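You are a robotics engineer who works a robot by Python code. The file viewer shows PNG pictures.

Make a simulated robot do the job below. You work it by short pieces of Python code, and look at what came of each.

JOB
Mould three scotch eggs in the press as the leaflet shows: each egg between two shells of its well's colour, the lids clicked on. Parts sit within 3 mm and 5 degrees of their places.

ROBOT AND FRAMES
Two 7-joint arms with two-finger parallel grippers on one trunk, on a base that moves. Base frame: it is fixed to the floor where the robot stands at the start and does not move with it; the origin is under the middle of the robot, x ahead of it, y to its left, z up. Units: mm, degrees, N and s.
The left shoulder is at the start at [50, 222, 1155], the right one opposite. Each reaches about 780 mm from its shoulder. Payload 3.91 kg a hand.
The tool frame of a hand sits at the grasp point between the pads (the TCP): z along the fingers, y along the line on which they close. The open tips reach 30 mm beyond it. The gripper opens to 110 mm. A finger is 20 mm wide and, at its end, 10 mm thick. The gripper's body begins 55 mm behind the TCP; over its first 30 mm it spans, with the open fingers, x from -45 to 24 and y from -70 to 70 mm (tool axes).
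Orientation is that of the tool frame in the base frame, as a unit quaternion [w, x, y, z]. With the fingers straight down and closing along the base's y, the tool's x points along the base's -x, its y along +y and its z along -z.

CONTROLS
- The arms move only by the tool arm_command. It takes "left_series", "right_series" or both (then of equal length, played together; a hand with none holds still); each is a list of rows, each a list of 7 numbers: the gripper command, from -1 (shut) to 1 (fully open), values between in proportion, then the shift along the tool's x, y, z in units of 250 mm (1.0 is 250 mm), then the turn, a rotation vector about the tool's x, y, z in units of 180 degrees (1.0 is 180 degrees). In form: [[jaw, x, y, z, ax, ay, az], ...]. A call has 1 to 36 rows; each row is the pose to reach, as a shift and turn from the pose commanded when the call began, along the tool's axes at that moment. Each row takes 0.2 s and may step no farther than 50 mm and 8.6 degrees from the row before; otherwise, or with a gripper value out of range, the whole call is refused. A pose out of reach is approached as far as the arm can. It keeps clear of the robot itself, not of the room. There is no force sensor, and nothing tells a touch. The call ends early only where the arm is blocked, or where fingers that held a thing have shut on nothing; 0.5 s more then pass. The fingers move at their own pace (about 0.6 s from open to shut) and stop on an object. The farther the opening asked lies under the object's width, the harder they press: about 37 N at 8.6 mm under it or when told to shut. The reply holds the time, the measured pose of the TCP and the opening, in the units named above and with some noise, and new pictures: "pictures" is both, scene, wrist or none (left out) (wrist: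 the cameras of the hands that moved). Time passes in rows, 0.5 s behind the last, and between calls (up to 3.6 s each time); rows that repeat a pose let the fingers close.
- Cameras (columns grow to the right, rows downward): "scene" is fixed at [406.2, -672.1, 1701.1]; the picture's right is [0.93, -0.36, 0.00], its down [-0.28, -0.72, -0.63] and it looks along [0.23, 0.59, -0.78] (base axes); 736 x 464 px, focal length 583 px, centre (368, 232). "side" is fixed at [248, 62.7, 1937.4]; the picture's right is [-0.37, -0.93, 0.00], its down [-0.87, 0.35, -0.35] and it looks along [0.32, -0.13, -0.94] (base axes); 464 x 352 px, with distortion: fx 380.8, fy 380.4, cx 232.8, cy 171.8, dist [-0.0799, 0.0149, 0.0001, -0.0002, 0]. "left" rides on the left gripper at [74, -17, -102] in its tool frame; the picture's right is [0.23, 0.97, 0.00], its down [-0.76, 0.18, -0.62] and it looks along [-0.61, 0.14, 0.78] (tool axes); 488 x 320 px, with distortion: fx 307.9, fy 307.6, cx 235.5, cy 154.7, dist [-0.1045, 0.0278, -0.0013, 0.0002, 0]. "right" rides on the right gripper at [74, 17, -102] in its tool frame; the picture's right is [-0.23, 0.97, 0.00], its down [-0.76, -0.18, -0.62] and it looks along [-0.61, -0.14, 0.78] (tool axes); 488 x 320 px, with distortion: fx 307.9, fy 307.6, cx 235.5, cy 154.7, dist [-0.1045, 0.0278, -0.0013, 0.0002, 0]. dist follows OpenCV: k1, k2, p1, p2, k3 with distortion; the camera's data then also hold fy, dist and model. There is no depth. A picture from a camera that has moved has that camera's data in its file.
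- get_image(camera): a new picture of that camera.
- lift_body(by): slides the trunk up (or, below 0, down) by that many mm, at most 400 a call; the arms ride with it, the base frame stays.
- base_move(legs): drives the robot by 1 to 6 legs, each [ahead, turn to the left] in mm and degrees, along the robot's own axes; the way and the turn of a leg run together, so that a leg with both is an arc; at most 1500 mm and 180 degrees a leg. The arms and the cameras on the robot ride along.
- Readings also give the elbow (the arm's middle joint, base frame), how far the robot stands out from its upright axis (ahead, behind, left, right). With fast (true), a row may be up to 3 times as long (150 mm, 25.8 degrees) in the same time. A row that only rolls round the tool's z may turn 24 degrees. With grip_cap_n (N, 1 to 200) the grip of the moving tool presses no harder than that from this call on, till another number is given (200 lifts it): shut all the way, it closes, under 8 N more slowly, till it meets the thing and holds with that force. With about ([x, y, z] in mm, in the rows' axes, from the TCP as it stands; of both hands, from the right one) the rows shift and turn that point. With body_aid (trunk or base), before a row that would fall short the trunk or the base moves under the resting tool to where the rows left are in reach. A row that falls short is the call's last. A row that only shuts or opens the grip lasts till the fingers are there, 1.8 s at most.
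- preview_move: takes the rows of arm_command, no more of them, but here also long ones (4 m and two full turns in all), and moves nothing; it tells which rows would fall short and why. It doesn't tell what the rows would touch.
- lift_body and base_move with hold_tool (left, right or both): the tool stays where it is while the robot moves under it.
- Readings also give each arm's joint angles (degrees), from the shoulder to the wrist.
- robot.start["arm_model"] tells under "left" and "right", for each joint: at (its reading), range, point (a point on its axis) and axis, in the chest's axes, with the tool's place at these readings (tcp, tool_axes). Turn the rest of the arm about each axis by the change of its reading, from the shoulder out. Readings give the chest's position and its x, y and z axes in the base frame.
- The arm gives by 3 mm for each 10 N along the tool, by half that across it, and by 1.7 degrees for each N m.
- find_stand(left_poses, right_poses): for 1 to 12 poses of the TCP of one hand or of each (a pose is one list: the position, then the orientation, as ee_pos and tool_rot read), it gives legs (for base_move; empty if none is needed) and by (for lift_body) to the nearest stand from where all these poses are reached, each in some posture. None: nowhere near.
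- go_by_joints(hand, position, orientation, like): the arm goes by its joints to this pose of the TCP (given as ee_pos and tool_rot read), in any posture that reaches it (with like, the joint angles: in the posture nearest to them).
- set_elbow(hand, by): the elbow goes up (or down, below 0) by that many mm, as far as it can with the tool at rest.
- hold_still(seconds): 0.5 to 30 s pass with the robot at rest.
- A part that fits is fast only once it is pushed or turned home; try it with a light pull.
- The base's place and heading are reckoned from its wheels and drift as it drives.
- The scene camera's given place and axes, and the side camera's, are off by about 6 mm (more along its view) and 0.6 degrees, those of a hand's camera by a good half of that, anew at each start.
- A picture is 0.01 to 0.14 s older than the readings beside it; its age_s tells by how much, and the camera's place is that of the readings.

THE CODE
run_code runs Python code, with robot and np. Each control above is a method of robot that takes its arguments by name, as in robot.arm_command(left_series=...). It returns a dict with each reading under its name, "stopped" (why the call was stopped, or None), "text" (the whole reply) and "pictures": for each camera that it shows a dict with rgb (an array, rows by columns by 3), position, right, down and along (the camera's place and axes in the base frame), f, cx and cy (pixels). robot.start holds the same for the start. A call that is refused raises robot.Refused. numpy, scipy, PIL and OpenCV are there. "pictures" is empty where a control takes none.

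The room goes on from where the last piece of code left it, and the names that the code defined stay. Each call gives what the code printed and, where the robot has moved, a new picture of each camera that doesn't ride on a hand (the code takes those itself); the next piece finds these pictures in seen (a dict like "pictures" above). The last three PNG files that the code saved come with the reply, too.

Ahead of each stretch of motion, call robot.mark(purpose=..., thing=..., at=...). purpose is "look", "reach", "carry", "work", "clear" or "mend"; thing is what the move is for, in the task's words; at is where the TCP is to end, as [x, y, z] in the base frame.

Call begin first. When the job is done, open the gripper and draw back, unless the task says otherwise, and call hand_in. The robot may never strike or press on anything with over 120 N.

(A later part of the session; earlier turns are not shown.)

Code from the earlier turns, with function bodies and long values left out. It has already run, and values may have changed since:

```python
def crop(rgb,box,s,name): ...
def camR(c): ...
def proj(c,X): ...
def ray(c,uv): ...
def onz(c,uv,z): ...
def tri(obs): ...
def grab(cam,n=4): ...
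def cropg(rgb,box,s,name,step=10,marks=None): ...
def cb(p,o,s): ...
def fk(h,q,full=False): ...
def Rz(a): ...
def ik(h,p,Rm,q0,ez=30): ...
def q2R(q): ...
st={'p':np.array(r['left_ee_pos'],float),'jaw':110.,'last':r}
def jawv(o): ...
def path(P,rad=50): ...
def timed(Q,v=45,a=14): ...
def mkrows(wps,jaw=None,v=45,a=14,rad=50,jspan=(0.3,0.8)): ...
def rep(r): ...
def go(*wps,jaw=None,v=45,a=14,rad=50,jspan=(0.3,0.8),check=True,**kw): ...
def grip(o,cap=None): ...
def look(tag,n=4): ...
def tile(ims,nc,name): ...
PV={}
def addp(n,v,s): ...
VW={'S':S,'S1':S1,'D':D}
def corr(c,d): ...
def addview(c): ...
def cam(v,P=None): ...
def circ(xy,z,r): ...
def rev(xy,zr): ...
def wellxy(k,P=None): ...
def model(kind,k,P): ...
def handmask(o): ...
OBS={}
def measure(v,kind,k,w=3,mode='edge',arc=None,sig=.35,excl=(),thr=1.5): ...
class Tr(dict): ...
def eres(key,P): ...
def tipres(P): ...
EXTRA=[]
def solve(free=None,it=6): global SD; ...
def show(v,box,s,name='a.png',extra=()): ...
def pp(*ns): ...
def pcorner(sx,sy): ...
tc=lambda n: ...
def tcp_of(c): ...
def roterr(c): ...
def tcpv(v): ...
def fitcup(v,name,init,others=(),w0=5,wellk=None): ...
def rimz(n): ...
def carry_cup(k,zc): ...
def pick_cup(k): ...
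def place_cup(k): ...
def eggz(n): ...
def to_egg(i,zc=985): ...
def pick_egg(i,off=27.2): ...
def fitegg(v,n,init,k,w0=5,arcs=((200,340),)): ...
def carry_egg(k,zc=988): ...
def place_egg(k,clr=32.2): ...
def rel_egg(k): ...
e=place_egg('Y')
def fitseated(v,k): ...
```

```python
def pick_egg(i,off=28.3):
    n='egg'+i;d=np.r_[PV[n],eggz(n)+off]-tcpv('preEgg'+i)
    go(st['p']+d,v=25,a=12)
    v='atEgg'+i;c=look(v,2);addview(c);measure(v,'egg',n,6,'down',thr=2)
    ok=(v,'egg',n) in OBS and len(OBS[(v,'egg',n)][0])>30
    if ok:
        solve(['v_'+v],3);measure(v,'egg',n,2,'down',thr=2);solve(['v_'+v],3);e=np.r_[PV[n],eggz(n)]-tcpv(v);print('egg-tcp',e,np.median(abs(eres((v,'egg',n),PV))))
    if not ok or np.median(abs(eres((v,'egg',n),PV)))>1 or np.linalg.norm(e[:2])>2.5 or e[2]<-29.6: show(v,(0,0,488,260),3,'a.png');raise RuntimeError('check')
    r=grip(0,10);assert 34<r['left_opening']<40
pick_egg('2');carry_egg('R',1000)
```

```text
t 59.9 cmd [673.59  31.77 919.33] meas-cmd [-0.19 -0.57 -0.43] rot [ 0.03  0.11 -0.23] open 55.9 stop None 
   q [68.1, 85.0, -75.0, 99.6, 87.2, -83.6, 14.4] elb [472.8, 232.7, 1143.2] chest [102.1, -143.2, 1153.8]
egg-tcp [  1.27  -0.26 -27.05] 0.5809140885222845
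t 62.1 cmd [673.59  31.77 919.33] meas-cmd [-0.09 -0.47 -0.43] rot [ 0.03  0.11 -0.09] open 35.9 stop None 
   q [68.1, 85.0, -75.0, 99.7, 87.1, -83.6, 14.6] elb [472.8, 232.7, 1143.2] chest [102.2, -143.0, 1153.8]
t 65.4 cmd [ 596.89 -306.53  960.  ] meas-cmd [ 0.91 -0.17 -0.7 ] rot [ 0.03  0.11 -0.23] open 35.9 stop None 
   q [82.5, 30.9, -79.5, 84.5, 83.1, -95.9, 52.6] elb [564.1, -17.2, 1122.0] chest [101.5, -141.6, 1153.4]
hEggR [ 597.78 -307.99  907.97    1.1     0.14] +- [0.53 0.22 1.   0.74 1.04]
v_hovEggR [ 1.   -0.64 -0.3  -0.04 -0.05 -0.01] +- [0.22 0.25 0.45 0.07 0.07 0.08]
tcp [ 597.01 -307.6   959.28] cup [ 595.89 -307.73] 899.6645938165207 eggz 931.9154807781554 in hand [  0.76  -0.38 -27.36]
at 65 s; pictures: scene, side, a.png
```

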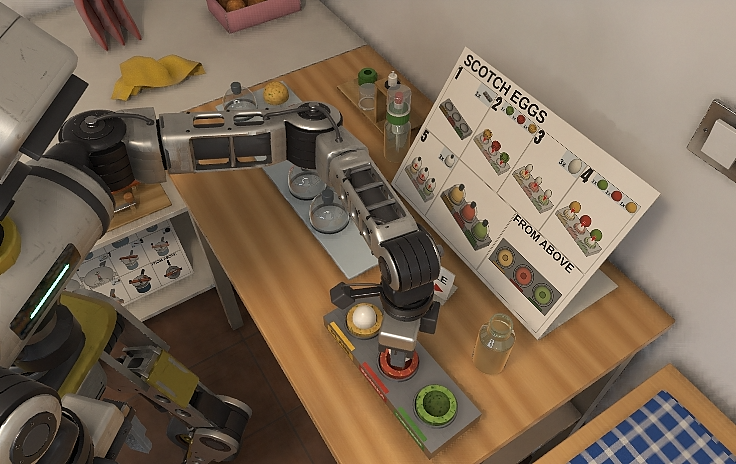

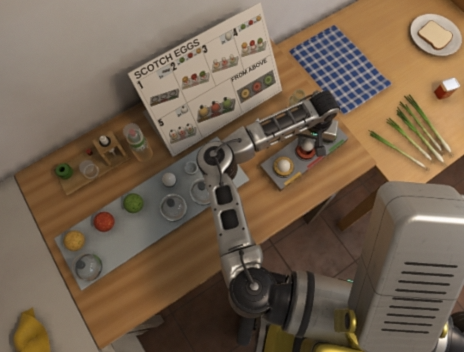

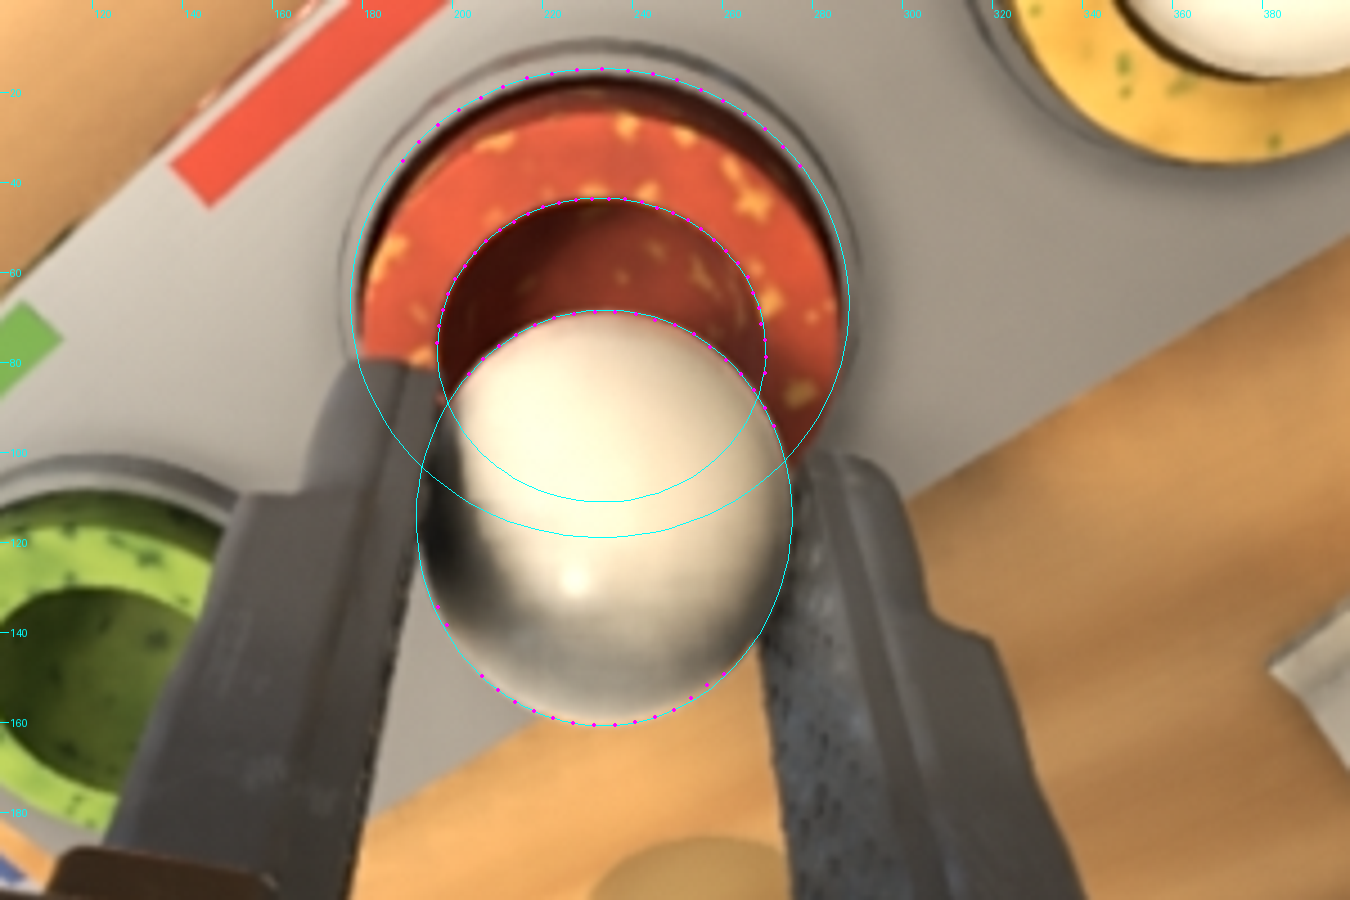

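```python
def inhand(v,n): return PV[n][:3]-tcpv(v)
def fitview(v,k):
    for w_ in(4,2):
        measure(v,'well',k,min(w_,3),'ridge',excl=[('cuprim','rCup'+k)],arc=(205,335))
        measure(v,'cuprim','rCup'+k,min(w_,3),'down',arc=(235,305),sig=.6)
        for k2 in'YRG':
            if k2!=k: measure(v,'cuprim','rCup'+k2,w_,'chroma',arc=(0,180),sig=.6,excl=[('egg','rEgg'+k2)] if 'rEgg'+k2 in PV else [])
        solve(['v_'+v],it=3)
def place_egg(k,clr=31.3):
    d=np.r_[PV['rCup'+k][:2]-PV['hEgg'+k][:2],rimz('rCup'+k)+clr-tcpv('hovEgg'+k)[2]]
    go(st['p']+d,v=14,a=7)
    v='inEgg'+k;c=look(v);addview(c);fitview(v,k)
    p=tcpv(v)+inhand('hovEgg'+k,'hEgg'+k);e=PV['rCup'+k][:2]-p[:2];print('tcp',tcpv(v),'err',e,'eggz',p[2]+PV['egg'][1])
    show(v,(0,0,488,220),3,'a.png');return e
def rel_egg(k,o=56):
    robot.mark(purpose='clear',thing='egg',at=[float(x) for x in st['p']])
    grip(o)
    v='relEgg'+k;c=look(v);addview(c);fitview(v,k);fitseated(v,k)
e=place_egg('R')
if np.linalg.norm(e)<.9: rel_egg('R')
```

```text
t 66.7 cmd [ 594.99 -306.26  931.69] meas-cmd [ 0.01 -1.24  1.31] rot [ 0.03  0.11 -0.23] open 35.9 stop None 
   q [79.5, 30.9, -80.5, 84.8, 80.8, -93.1, 52.8] elb [561.3, -21.4, 1105.9] chest [101.3, -141.5, 1153.5]
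tcp [ 594.27 -306.85  932.36] err [ 0.85 -0.49] eggz 904.9993142465277
at 67 s; pictures: scene, side, a.png
```

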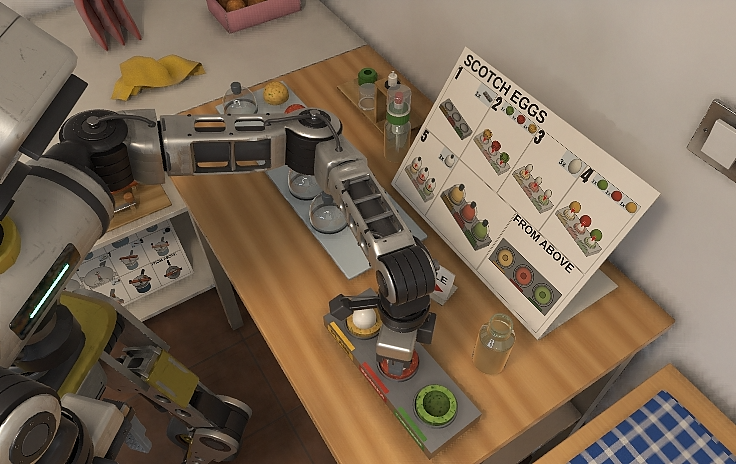

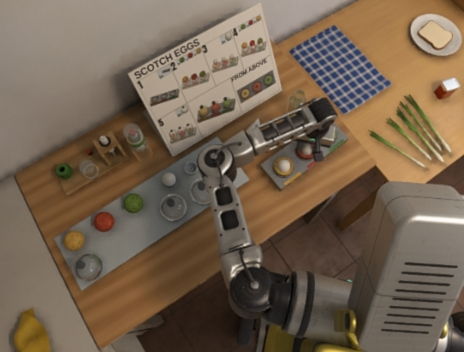

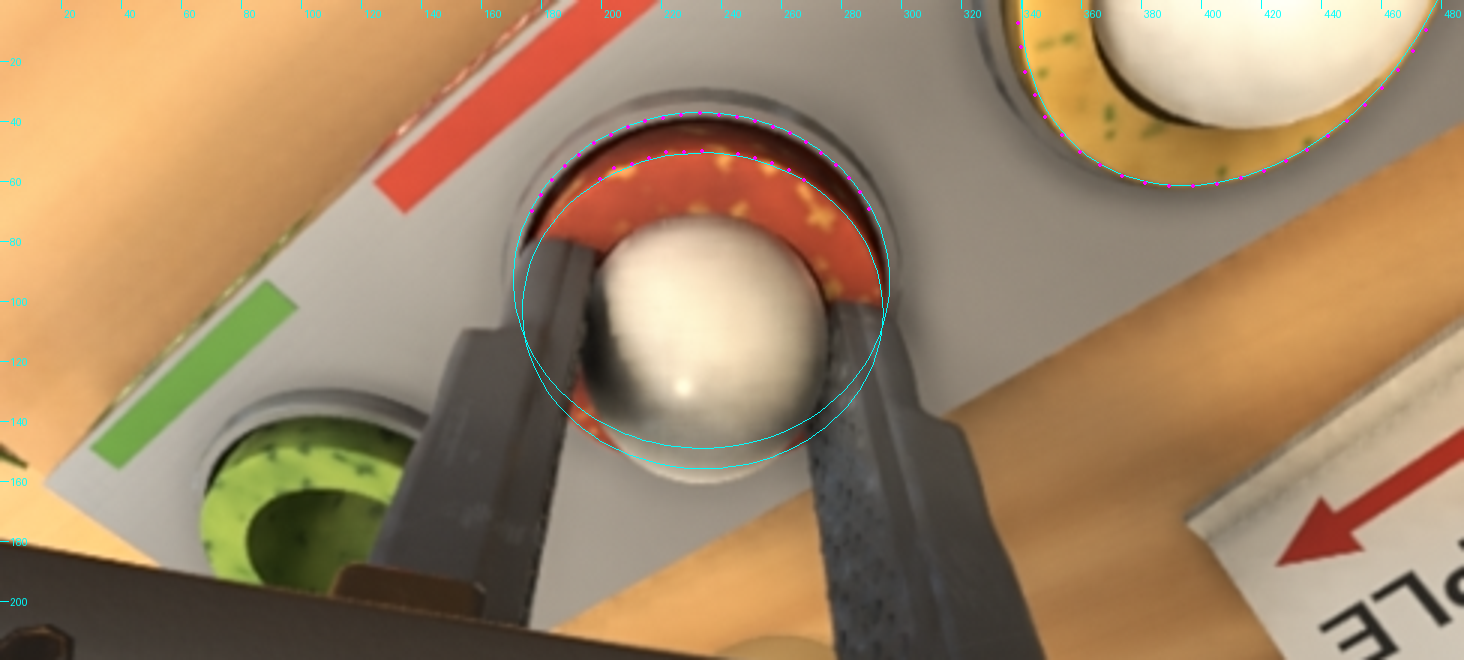

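```python
go(st['p']+[.85,-.5,1.3])
rel_egg('R');print(tcpv('relEggR'))
```

```text
t 67.2 cmd [ 595.84 -306.76  932.99] meas-cmd [ 0.16 -0.44 -1.69] rot [ 0.03  0.11 -0.23] open 35.9 stop None 
   q [79.5, 30.9, -80.5, 84.6, 80.9, -93.2, 52.7] elb [561.3, -21.4, 1105.9] chest [101.5, -141.5, 1153.4]
t 67.8 cmd [ 595.84 -306.76  932.99] meas-cmd [ 0.26 -0.44 -1.69] rot [ 0.18  0.19 -0.23] open 56.0 stop None 
   q [79.5, 30.9, -80.5, 84.6, 80.9, -93.2, 52.6] elb [561.3, -21.4, 1105.9] chest [101.5, -141.6, 1153.4]
rEggR [ 595.37 -307.33  876.13   -2.6     0.1 ] +- [0.43 0.17 0.68 1.21 2.09]
eggz 900.0815899257241 cup [ 595.89 -307.73] 899.6645938165207
[ 595.2  -307.12  931.94]
at 68 s; pictures: scene, side, b.png
```

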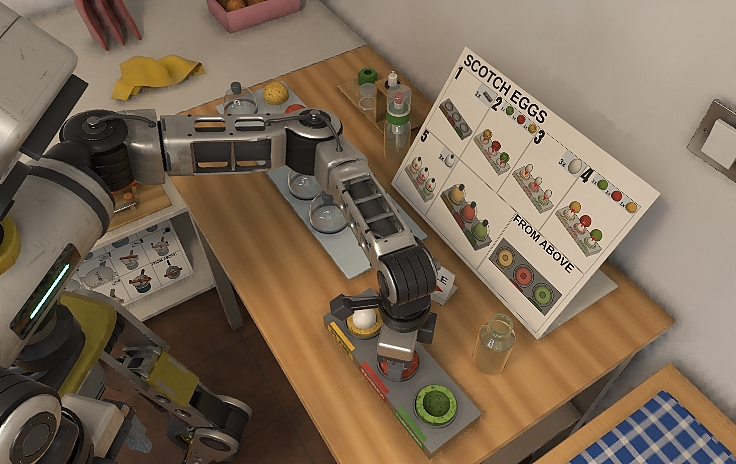

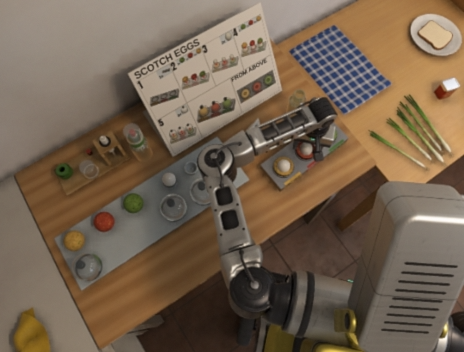

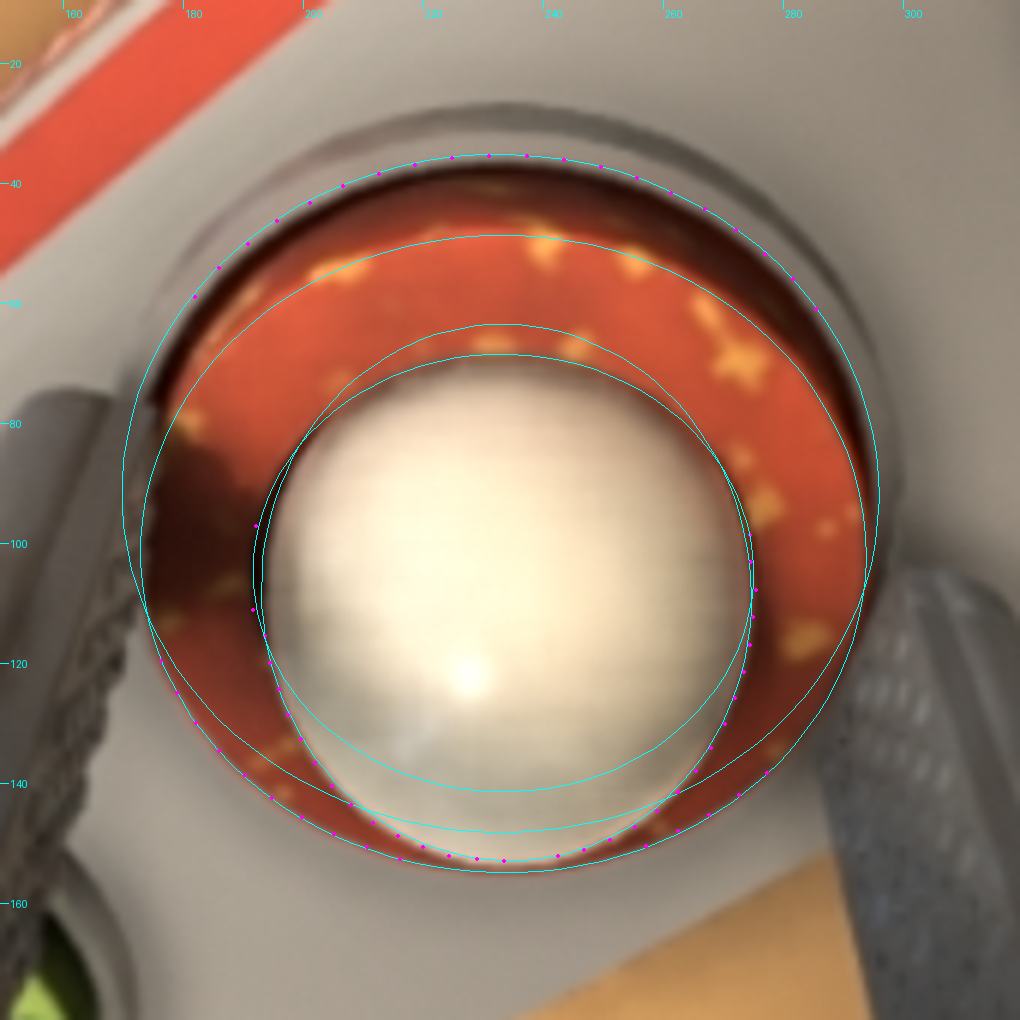

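```python
to_egg('1',992)
assert len(OBS[('preEgg1','egg','egg1')][0])>35 and np.linalg.norm(PV['egg1']-tcpv('preEgg1')[:2])<4
pick_egg('1');BIAS=np.array([0,-.6,0]);carry_egg('G',1003)
```

```text
t 71.0 cmd [656.67 104.32 952.5 ] meas-cmd [-0.47 -1.72 -1.7 ] rot [ 0.07  0.22 -0.23] open 56.0 stop None 
   q [70.5, 97.4, -75.3, 102.0, 91.6, -85.1, 4.7] elb [422.0, 273.8, 1165.1] chest [100.6, -143.1, 1156.3]
egg1 [656.16 103.12] +- [0.4  0.34]
v_preEgg1 [-0.35  0.44 -0.1   0.02  0.02  0.01] +- [0.36 0.32 0.53 0.07 0.08 0.08]
egg [19.13 23.81 25.52] +- [0.05 0.28 0.09]
[655.75 103.3  950.27] 891.2824744503293 48
t 72.3 cmd [657.08 104.13 921.81] meas-cmd [ 2.22 -1.43 -0.81] rot [ 0.18  0.19 -0.23] open 56.0 stop None 
   q [67.7, 96.3, -78.1, 101.1, 90.6, -79.7, 4.8] elb [428.9, 266.4, 1162.6] chest [100.7, -143.1, 1156.2]
egg-tcp [ -1.42   0.9  -29.13] 0.13646223570657412
t 74.0 cmd [657.08 104.13 921.81] meas-cmd [ 1.92 -1.33 -0.91] rot [ 0.18  0.19 -0.23] open 35.8 stop None 
   q [67.7, 96.4, -78.1, 101.1, 90.5, -79.6, 4.9] elb [428.9, 266.4, 1162.6] chest [100.6, -143.1, 1156.2]
t 77.9 cmd [ 619.78 -391.55  960.  ] meas-cmd [-1.48 -0.75  1.3 ] rot [ 0.18  0.19 -0.23] open 35.8 stop None 
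   q [83.9, 11.8, -78.2, 55.7, 79.3, -95.3, 42.7] elb [537.3, -117.7, 1125.6] chest [100.6, -143.2, 1156.3]
hEggG [ 616.01 -391.79  907.45    9.34   -1.44] +- [0.52 0.22 1.01 0.74 1.12]
v_hovEggG [ 0.25 -0.4  -0.22 -0.02 -0.01  0.  ] +- [0.22 0.26 0.48 0.07 0.07 0.08]
tcp [ 617.55 -392.1   958.77] cup [ 619.78 -392.15] 899.125901054229 eggz 931.2679583087859 in hand [ -1.55   0.31 -27.5 ]
at 78 s; pictures: scene, side, a.png
```

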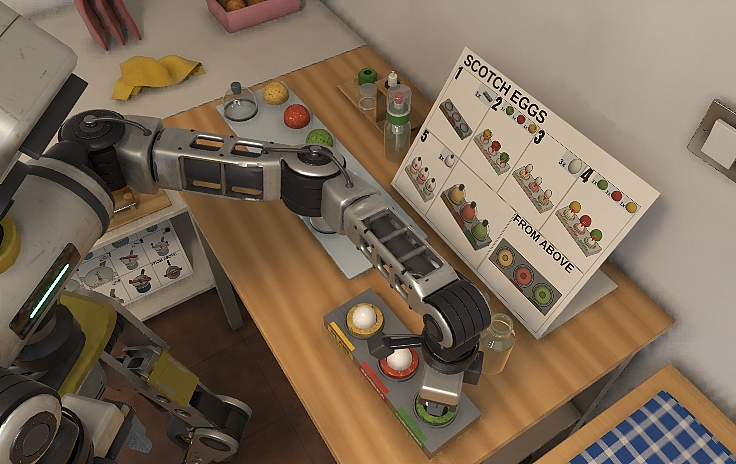

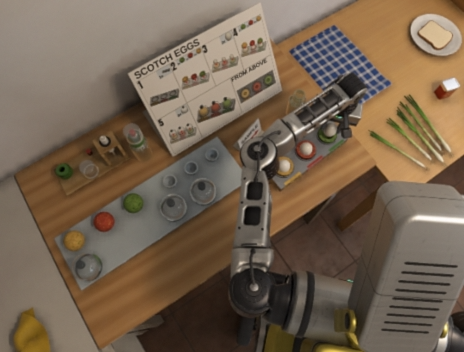

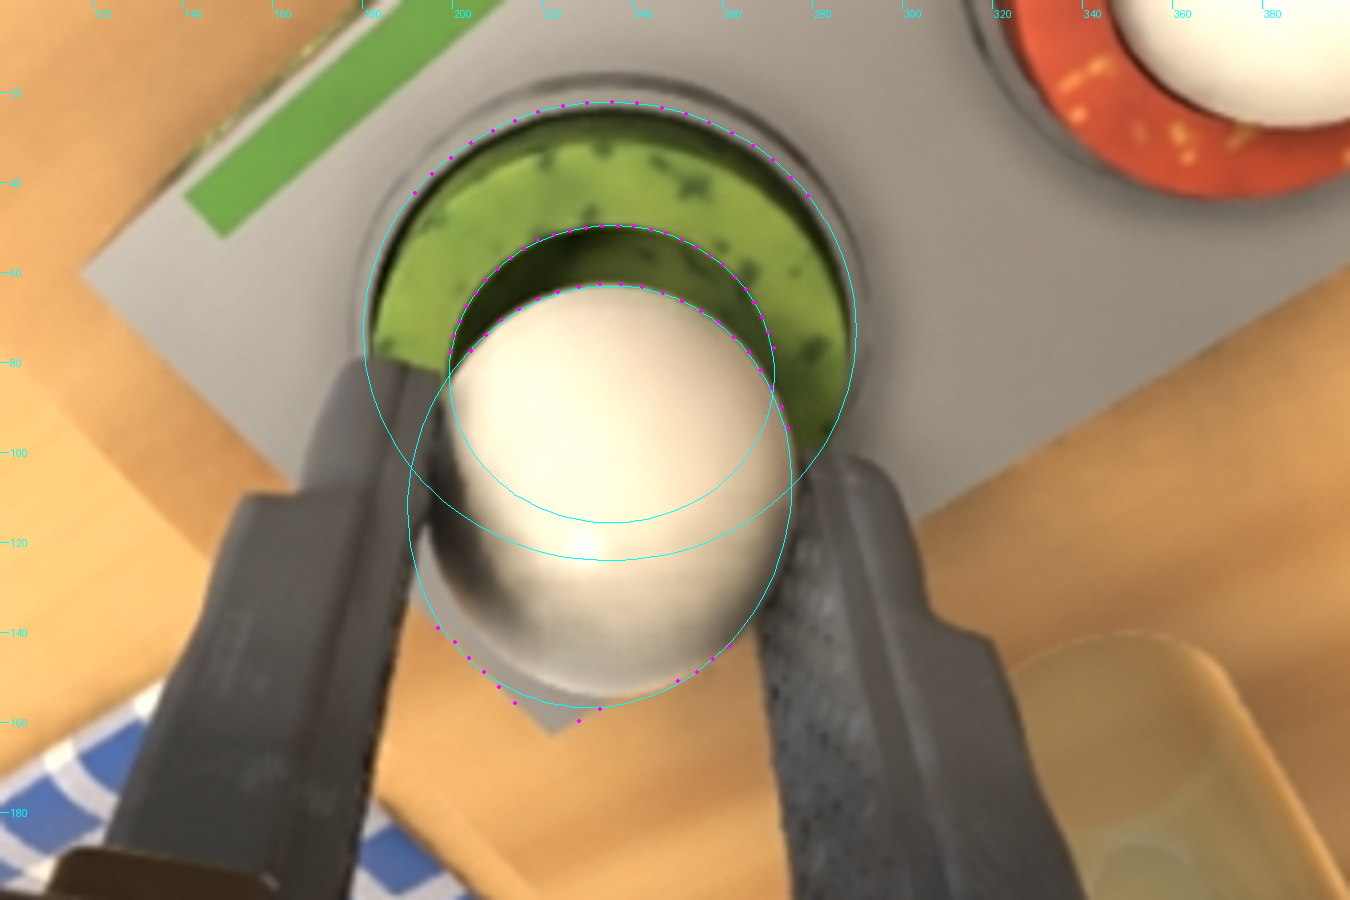

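```python
for k_ in [k for k in OBS if k[0]=='S4']: E_,N_,s_=OBS[k_];OBS[k_]=(E_,N_,.8)
EXTRA.append(lambda P:np.array([P['rCupY'][2]-P['rCupR'][2],P['rCupG'][2]-P['rCupR'][2]])/.15)
v='hovEggG';t=tcpv(v);addp('hEggG',np.r_[t+[-1.4,.9,-29.1-PV['egg'][1]],0,0],np.array([3,3,3,3,3]))
for w_ in(2.5,1.5):
    measure(v,'egg','hEggG',w_,'down');solve(['hEggG'],3)
solve(it=3);pp('he','zt','cup','egg','well','press','rCupY','rCupR','rCupG','hEggG','rEggY','rEggR');print(inhand(v,'hEggG')+[0,0,PV['egg'][1]],tcpv(v),rimz('rCupG'))
show(v,(100,0,400,200),4,'a.png')
```

```text
he [ 0.26 -2.25  6.83  0.37 -0.16  0.03] +- [0.2  0.23 0.65 0.08 0.07 0.04]
zt [867.32] +- [0.61]
cup [28.72 19.8  32.02 42.71] +- [0.05 0.04 0.24 0.31]
egg [19.13 23.85 25.49] +- [0.05 0.28 0.08]
well [892.31  30.85] +- [0.59 0.06]
press [ 594.66 -307.61   16.03   87.95] +- [0.33 0.2  0.04 0.1 ]
rCupY [ 571.   -223.5   867.45   -0.01    0.11] +- [0.33 0.2  0.62 0.19 0.22]
rCupR [ 595.86 -307.83  867.44   -0.09   -0.08] +- [0.34 0.21 0.62 0.19 0.21]
rCupG [ 619.72 -392.2   867.39   -0.24    0.27] +- [0.36 0.25 0.63 0.22 0.24]
hEggG [ 616.46 -391.32  905.95   -0.54   -0.59] +- [0.57 0.3  1.08 0.79 0.95]
rEggY [ 570.5  -223.05  874.22   -0.73    3.36] +- [0.39 0.25 0.75 1.49 2.35]
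rEggR [ 595.53 -307.52  876.01   -2.97   -0.8 ] +- [0.45 0.24 0.82 1.22 2.  ]
[ -1.13   0.86 -29.04] [ 617.58 -392.19  958.84] 899.4166974348308
at 78 s; pictures: a.png
```

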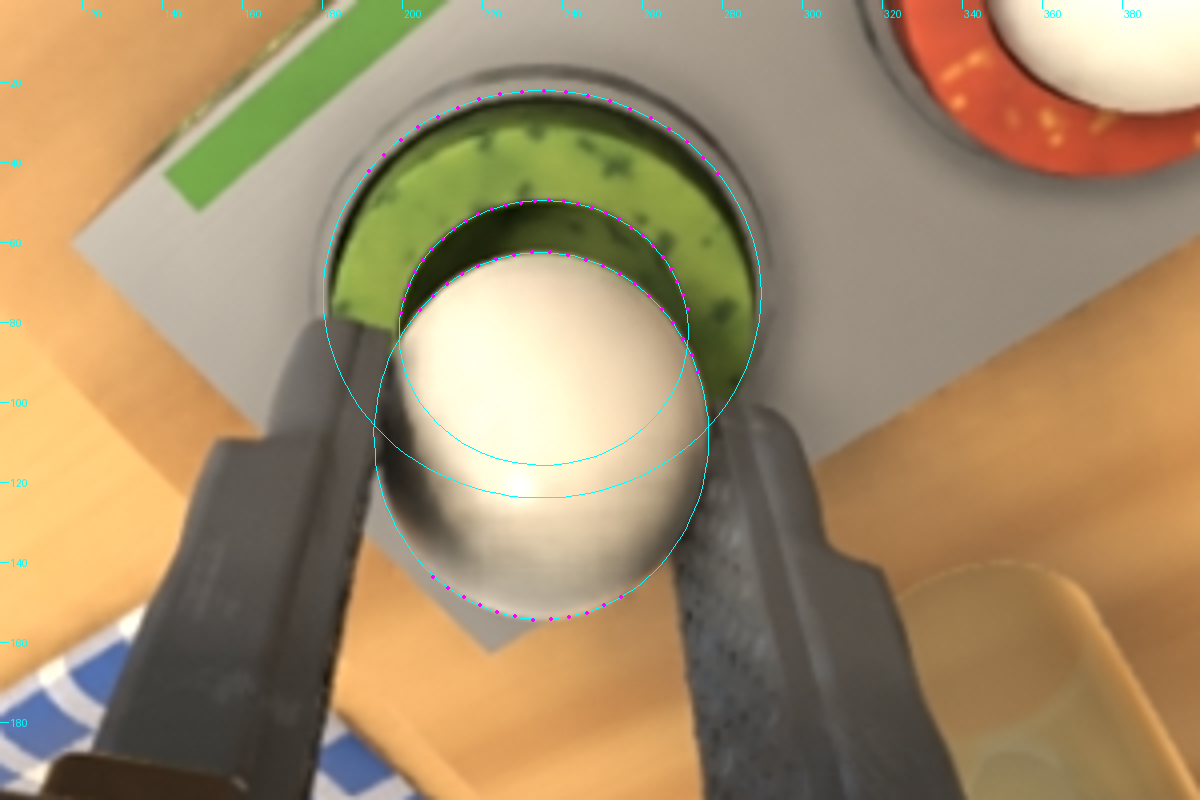

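```python
e=place_egg('G',32.3)
if np.linalg.norm(e)<1.0: rel_egg('G',76)
```

```text
t 79.0 cmd [ 623.04 -392.43  932.88] meas-cmd [ 0.76 -2.77  0.62] rot [-0.01  0.36 -0.2 ] open 35.8 stop None 
   q [82.7, 11.0, -81.4, 53.0, 80.3, -91.5, 41.1] elb [532.1, -121.0, 1118.4] chest [100.4, -143.0, 1156.2]
tcp [ 622.09 -393.68  934.18] err [-1.25  0.62] eggz 905.1399492990051
at 79 s; pictures: scene, side, a.png
```

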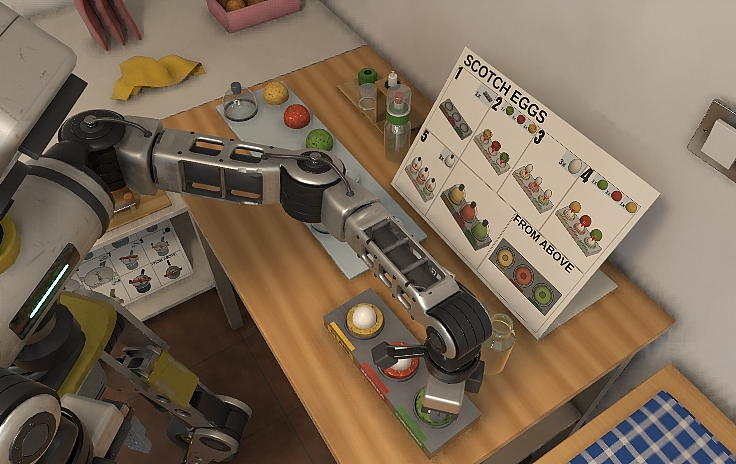

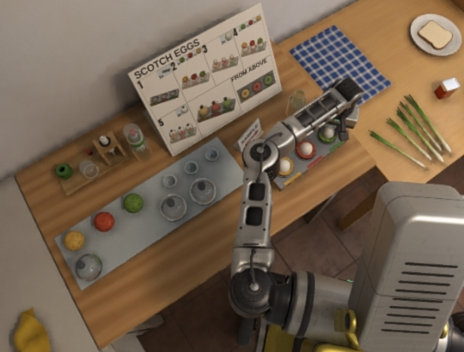

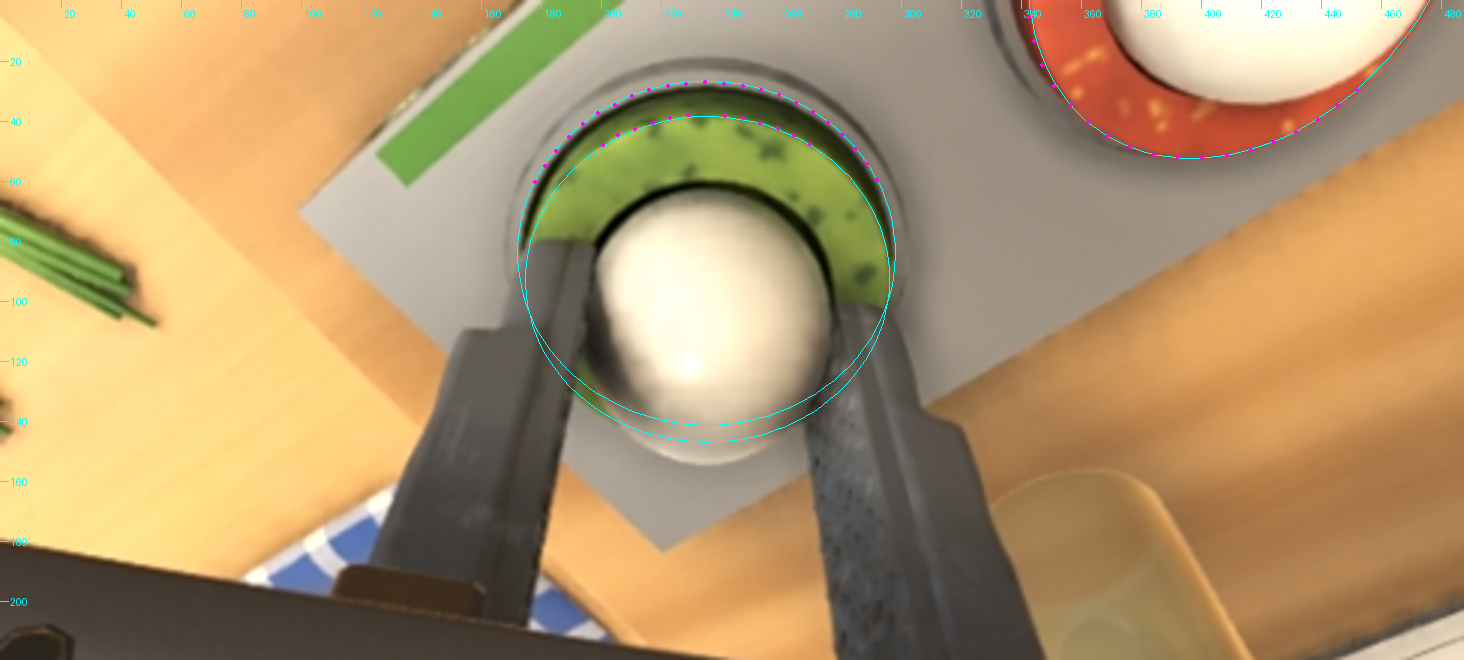

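```python
go(st['p']+[-1.4,.7,-1.8])
v='inEggG2';c=look(v);addview(c);fitview(v,'G')
p=tcpv(v)+inhand('hovEggG','hEggG');e=PV['rCupG'][:2]-p[:2];print('tcp',tcpv(v),'err',e,'eggz',p[2]+PV['egg'][1])
if np.linalg.norm(e)<1.0: rel_egg('G',76)
```

```text
t 79.6 cmd [ 621.64 -391.73  931.08] meas-cmd [ 0.26 -1.07  1.22] rot [-0.08  0.14 -0.2 ] open 35.8 stop None 
   q [82.5, 11.3, -81.5, 53.7, 80.0, -91.3, 41.6] elb [533.8, -119.6, 1119.5] chest [100.7, -143.1, 1156.2]
tcp [ 621.59 -393.54  932.39] err [-0.75  0.48] eggz 903.3506167235761
t 80.4 cmd [ 621.64 -391.73  931.08] meas-cmd [-0.14 -0.87 -0.88] rot [-0.08  0.14 -0.2 ] open 76.1 stop None 
   q [82.3, 11.5, -81.5, 54.2, 79.9, -91.2, 42.0] elb [534.2, -116.3, 1117.2] chest [100.6, -143.0, 1156.1]
rEggG [ 618.67 -391.87  876.04    1.07   -2.92] +- [0.42 0.19 0.67 1.4  1.92]
eggz 899.890888570748 cup [ 619.72 -392.2 ] 899.4166974348308
at 80 s; pictures: scene, side, b.png
```

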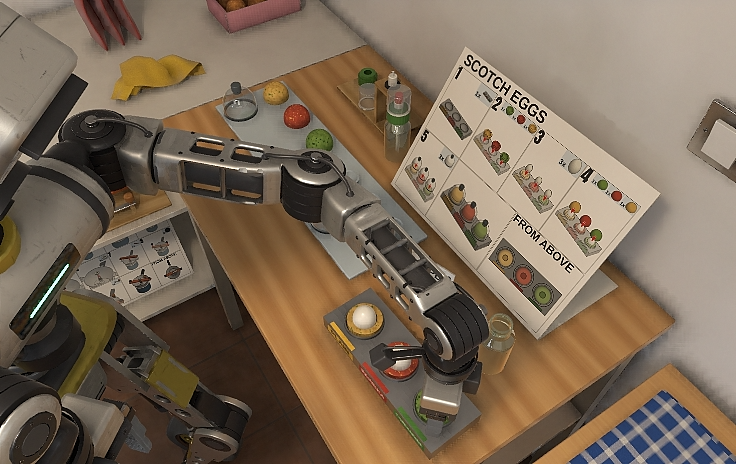

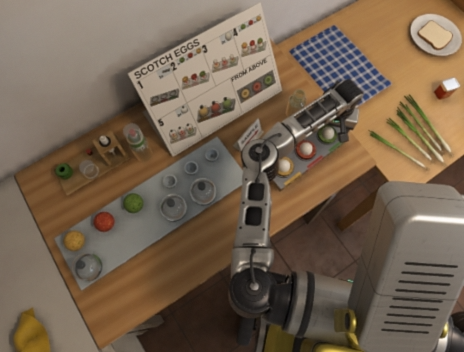

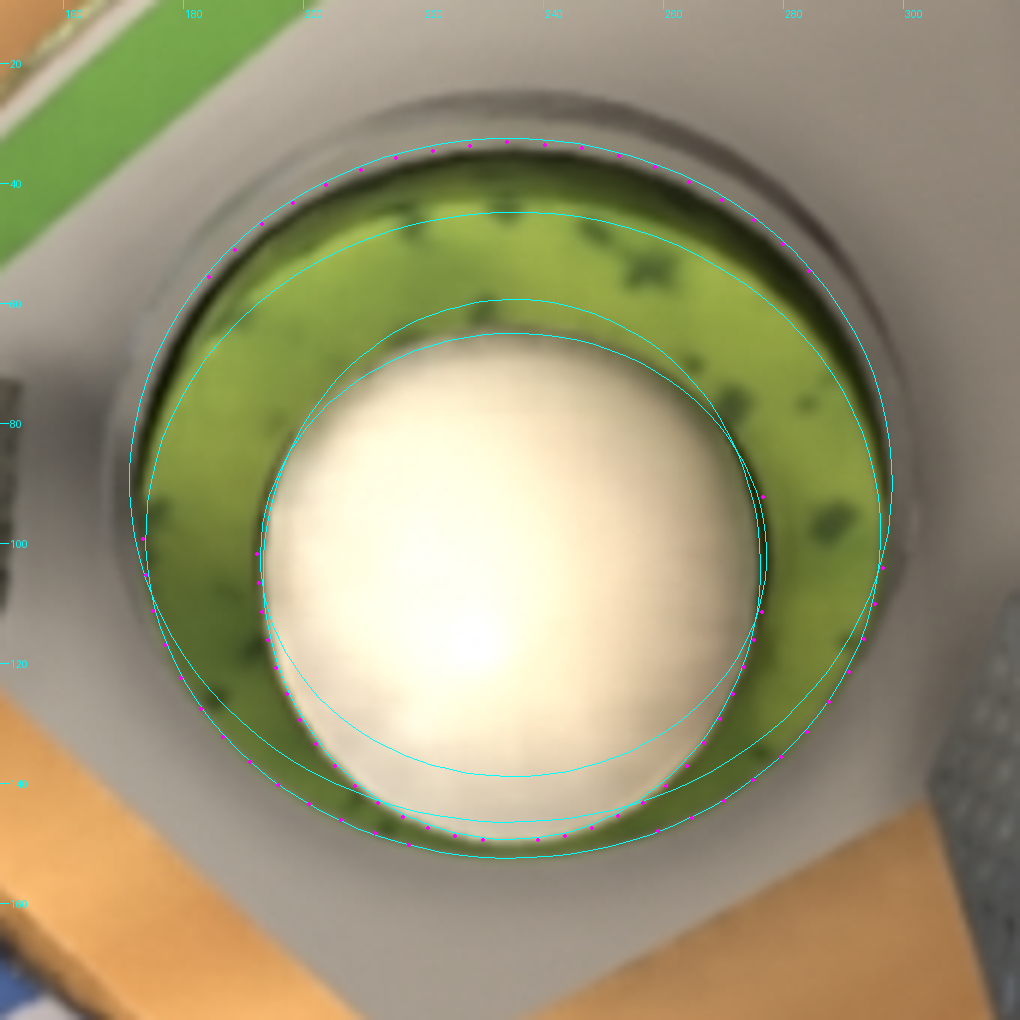

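```python
CN={'Y':'yellow','R':'red','G':'green'}
def to_dome(k,zc=995):
    n='dome'+k;xy=PV[n];B=np.array([-.4,-.5,-.7])
    robot.mark(purpose='reach',thing=CN[k]+' upper shell',at=[float(xy[0]),float(xy[1]),901])
    p0=st['p'].copy()
    go(np.r_[p0[:2],zc],np.r_[xy,zc]-B,np.r_[xy,942]-B,jaw=76,v=47,a=14,rad=[(32,70),(70,45)])
    v='preDome'+k;c=look(v);addview(c)
    for w_ in(6,2):
        measure(v,'dome',n,w_,'chroma',sig=.5,thr=2.5);solve(['v_'+v,n] if w_>2 else None,it=2)
    pp(n,'v_'+v,'dome','zt');print(tcpv(v),len(OBS[(v,'dome',n)][0]))
    show(v,(0,0,488,260),3,'a.png')
to_dome('G')
VW['S5']=grab('scene',8);VW['D5']=grab('side',8)
ex=[(a,'r'+b+k) for k in'YRG' for a,b in(('egg','Egg'),('cuprim','Cup'))]
tile([show('S5',(330,285,470,435),6,'b.png',extra=ex),show('D5',(255,110,350,195),9,'b.png',extra=ex)],2,'b.png')
```

```text
t 84.5 cmd [632.49 226.36 942.7 ] meas-cmd [-0.19 -1.16  0.1 ] rot [-0.08  0.14 -0.2 ] open 76.1 stop None 
   q [78.1, 111.2, -87.7, 95.8, 93.5, -80.8, -15.7] elb [355.6, 298.6, 1176.4] chest [102.3, -141.8, 1157.6]
domeG [632.37 225.43] +- [0.39 0.31]
v_preDomeG [ 0.45 -0.9  -0.45 -0.07 -0.02 -0.  ] +- [0.33 0.33 0.52 0.07 0.08 0.08]
dome [29.4  36.55] +- [0.11 0.24]
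zt [867.41] +- [0.57]
[631.32 226.17 941.72] 60
at 85 s; pictures: scene, side, a.png, b.png
```

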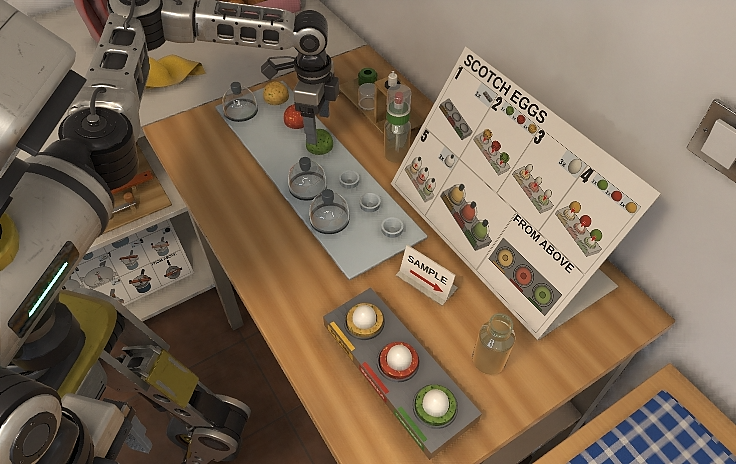

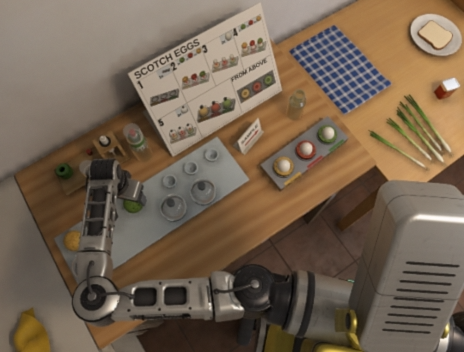

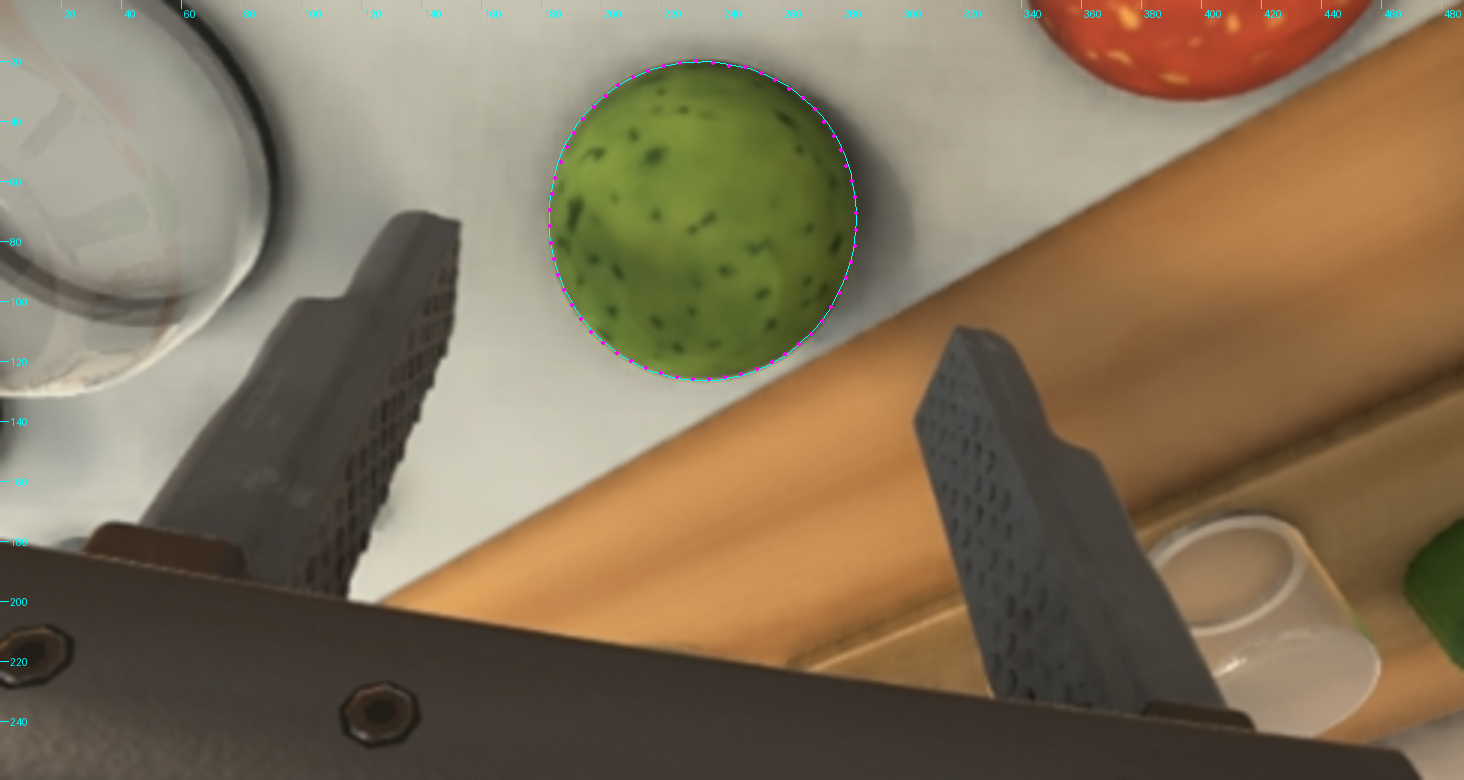

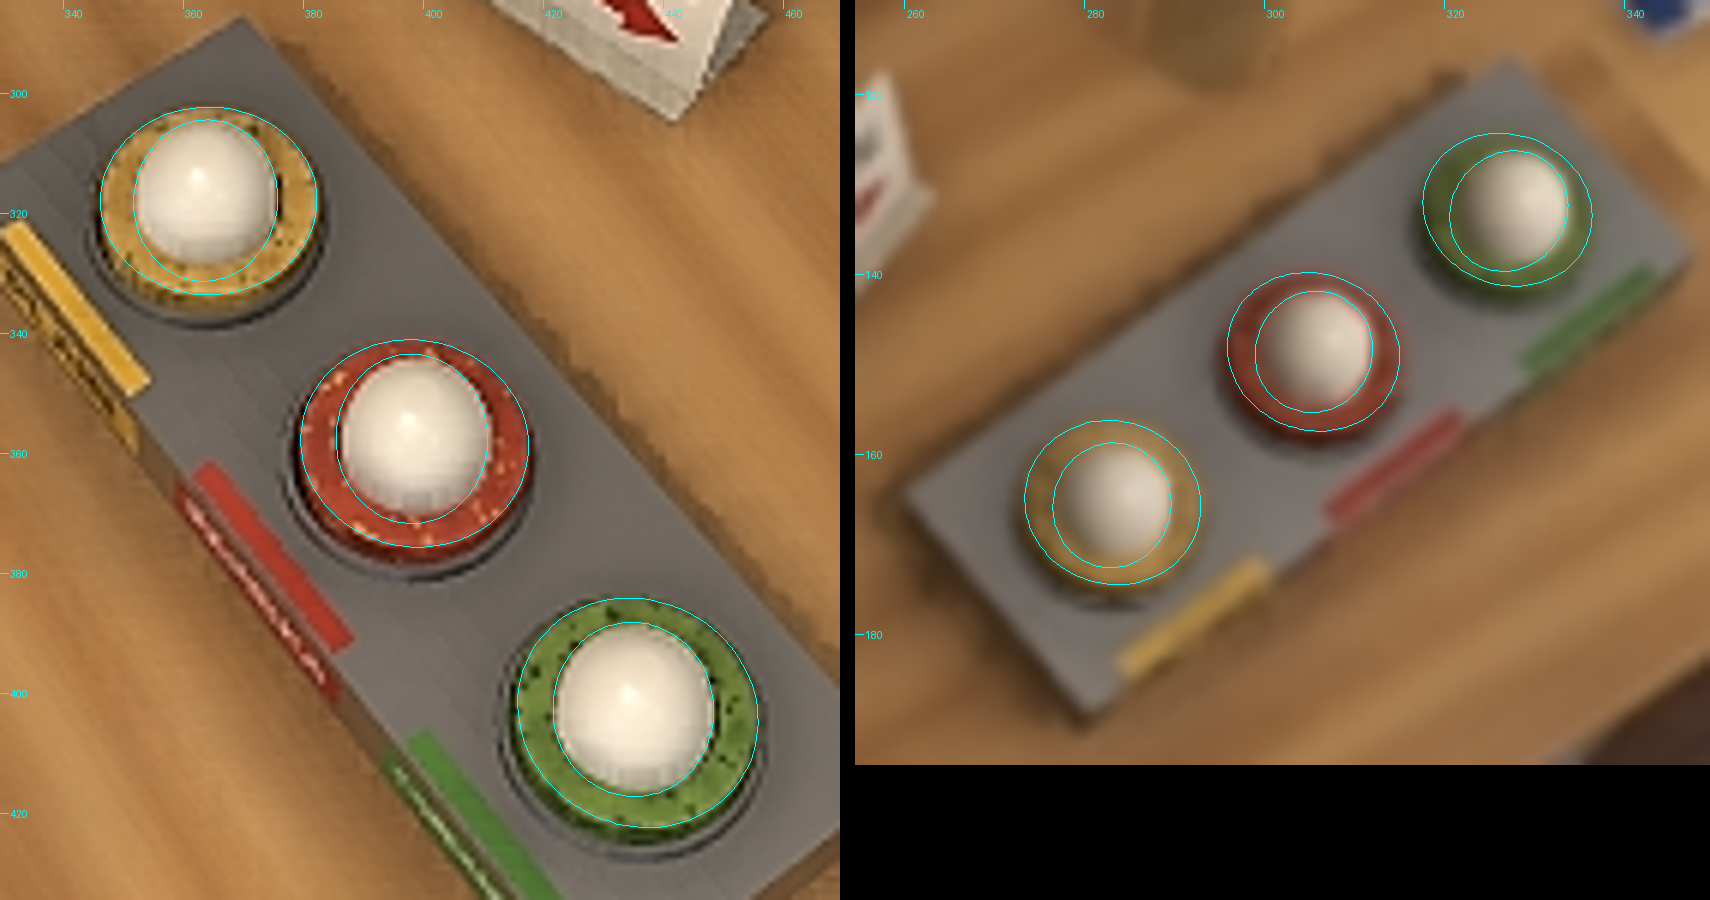

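```python
def pick_dome(k,off=33.5):
    n='dome'+k;d=np.r_[PV[n],PV['zt'][0]+off]-tcpv('preDome'+k)
    go(st['p']+d,v=20,a=9)
    v='atDome'+k;c=look(v,3);addview(c);measure(v,'dome',n,6,'chroma',sig=.5,thr=2.5)
    ok=(v,'dome',n) in OBS and len(OBS[(v,'dome',n)][0])>40
    if ok:
        solve(['v_'+v],3);measure(v,'dome',n,2,'chroma',sig=.5,thr=2.5);solve(['v_'+v],3);e=np.r_[PV[n],PV['zt']]-tcpv(v);print('dome-tcp',e,np.median(abs(eres((v,'dome',n),PV))))
    show(v,(0,0,488,260),3,'a.png')
    if not ok or np.median(abs(eres((v,'dome',n),PV)))>1.2 or np.linalg.norm(e[:2])>3 or e[2]<-35.7: raise RuntimeError('check')
    r=grip(0,12);assert 53<r['left_opening']<60
    v='gDome'+k;c=look(v,3);addview(c);show(v,(0,0,488,260),3,'b.png',extra=[('dome',n)])
pick_dome('G')
```

```text
t 85.9 cmd [633.54 225.63 901.89] meas-cmd [ 1.26 -1.43 -0.89] rot [-0.08  0.14 -0.2 ] open 76.1 stop None 
   q [76.0, 109.0, -93.8, 94.3, 93.5, -72.7, -15.5] elb [365.4, 290.6, 1175.8] chest [102.4, -141.8, 1157.6]
dome-tcp [ -1.15   0.95 -33.41] 0.34626553419284534
t 87.7 cmd [633.54 225.63 901.89] meas-cmd [ 1.26 -1.33 -0.99] rot [-0.08  0.14 -0.2 ] open 56.2 stop None 
   q [76.0, 109.0, -93.8, 94.3, 93.5, -72.7, -15.5] elb [369.9, 294.4, 1175.2] chest [102.3, -141.8, 1157.6]
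at 88 s; pictures: scene, side, a.png, b.png
```

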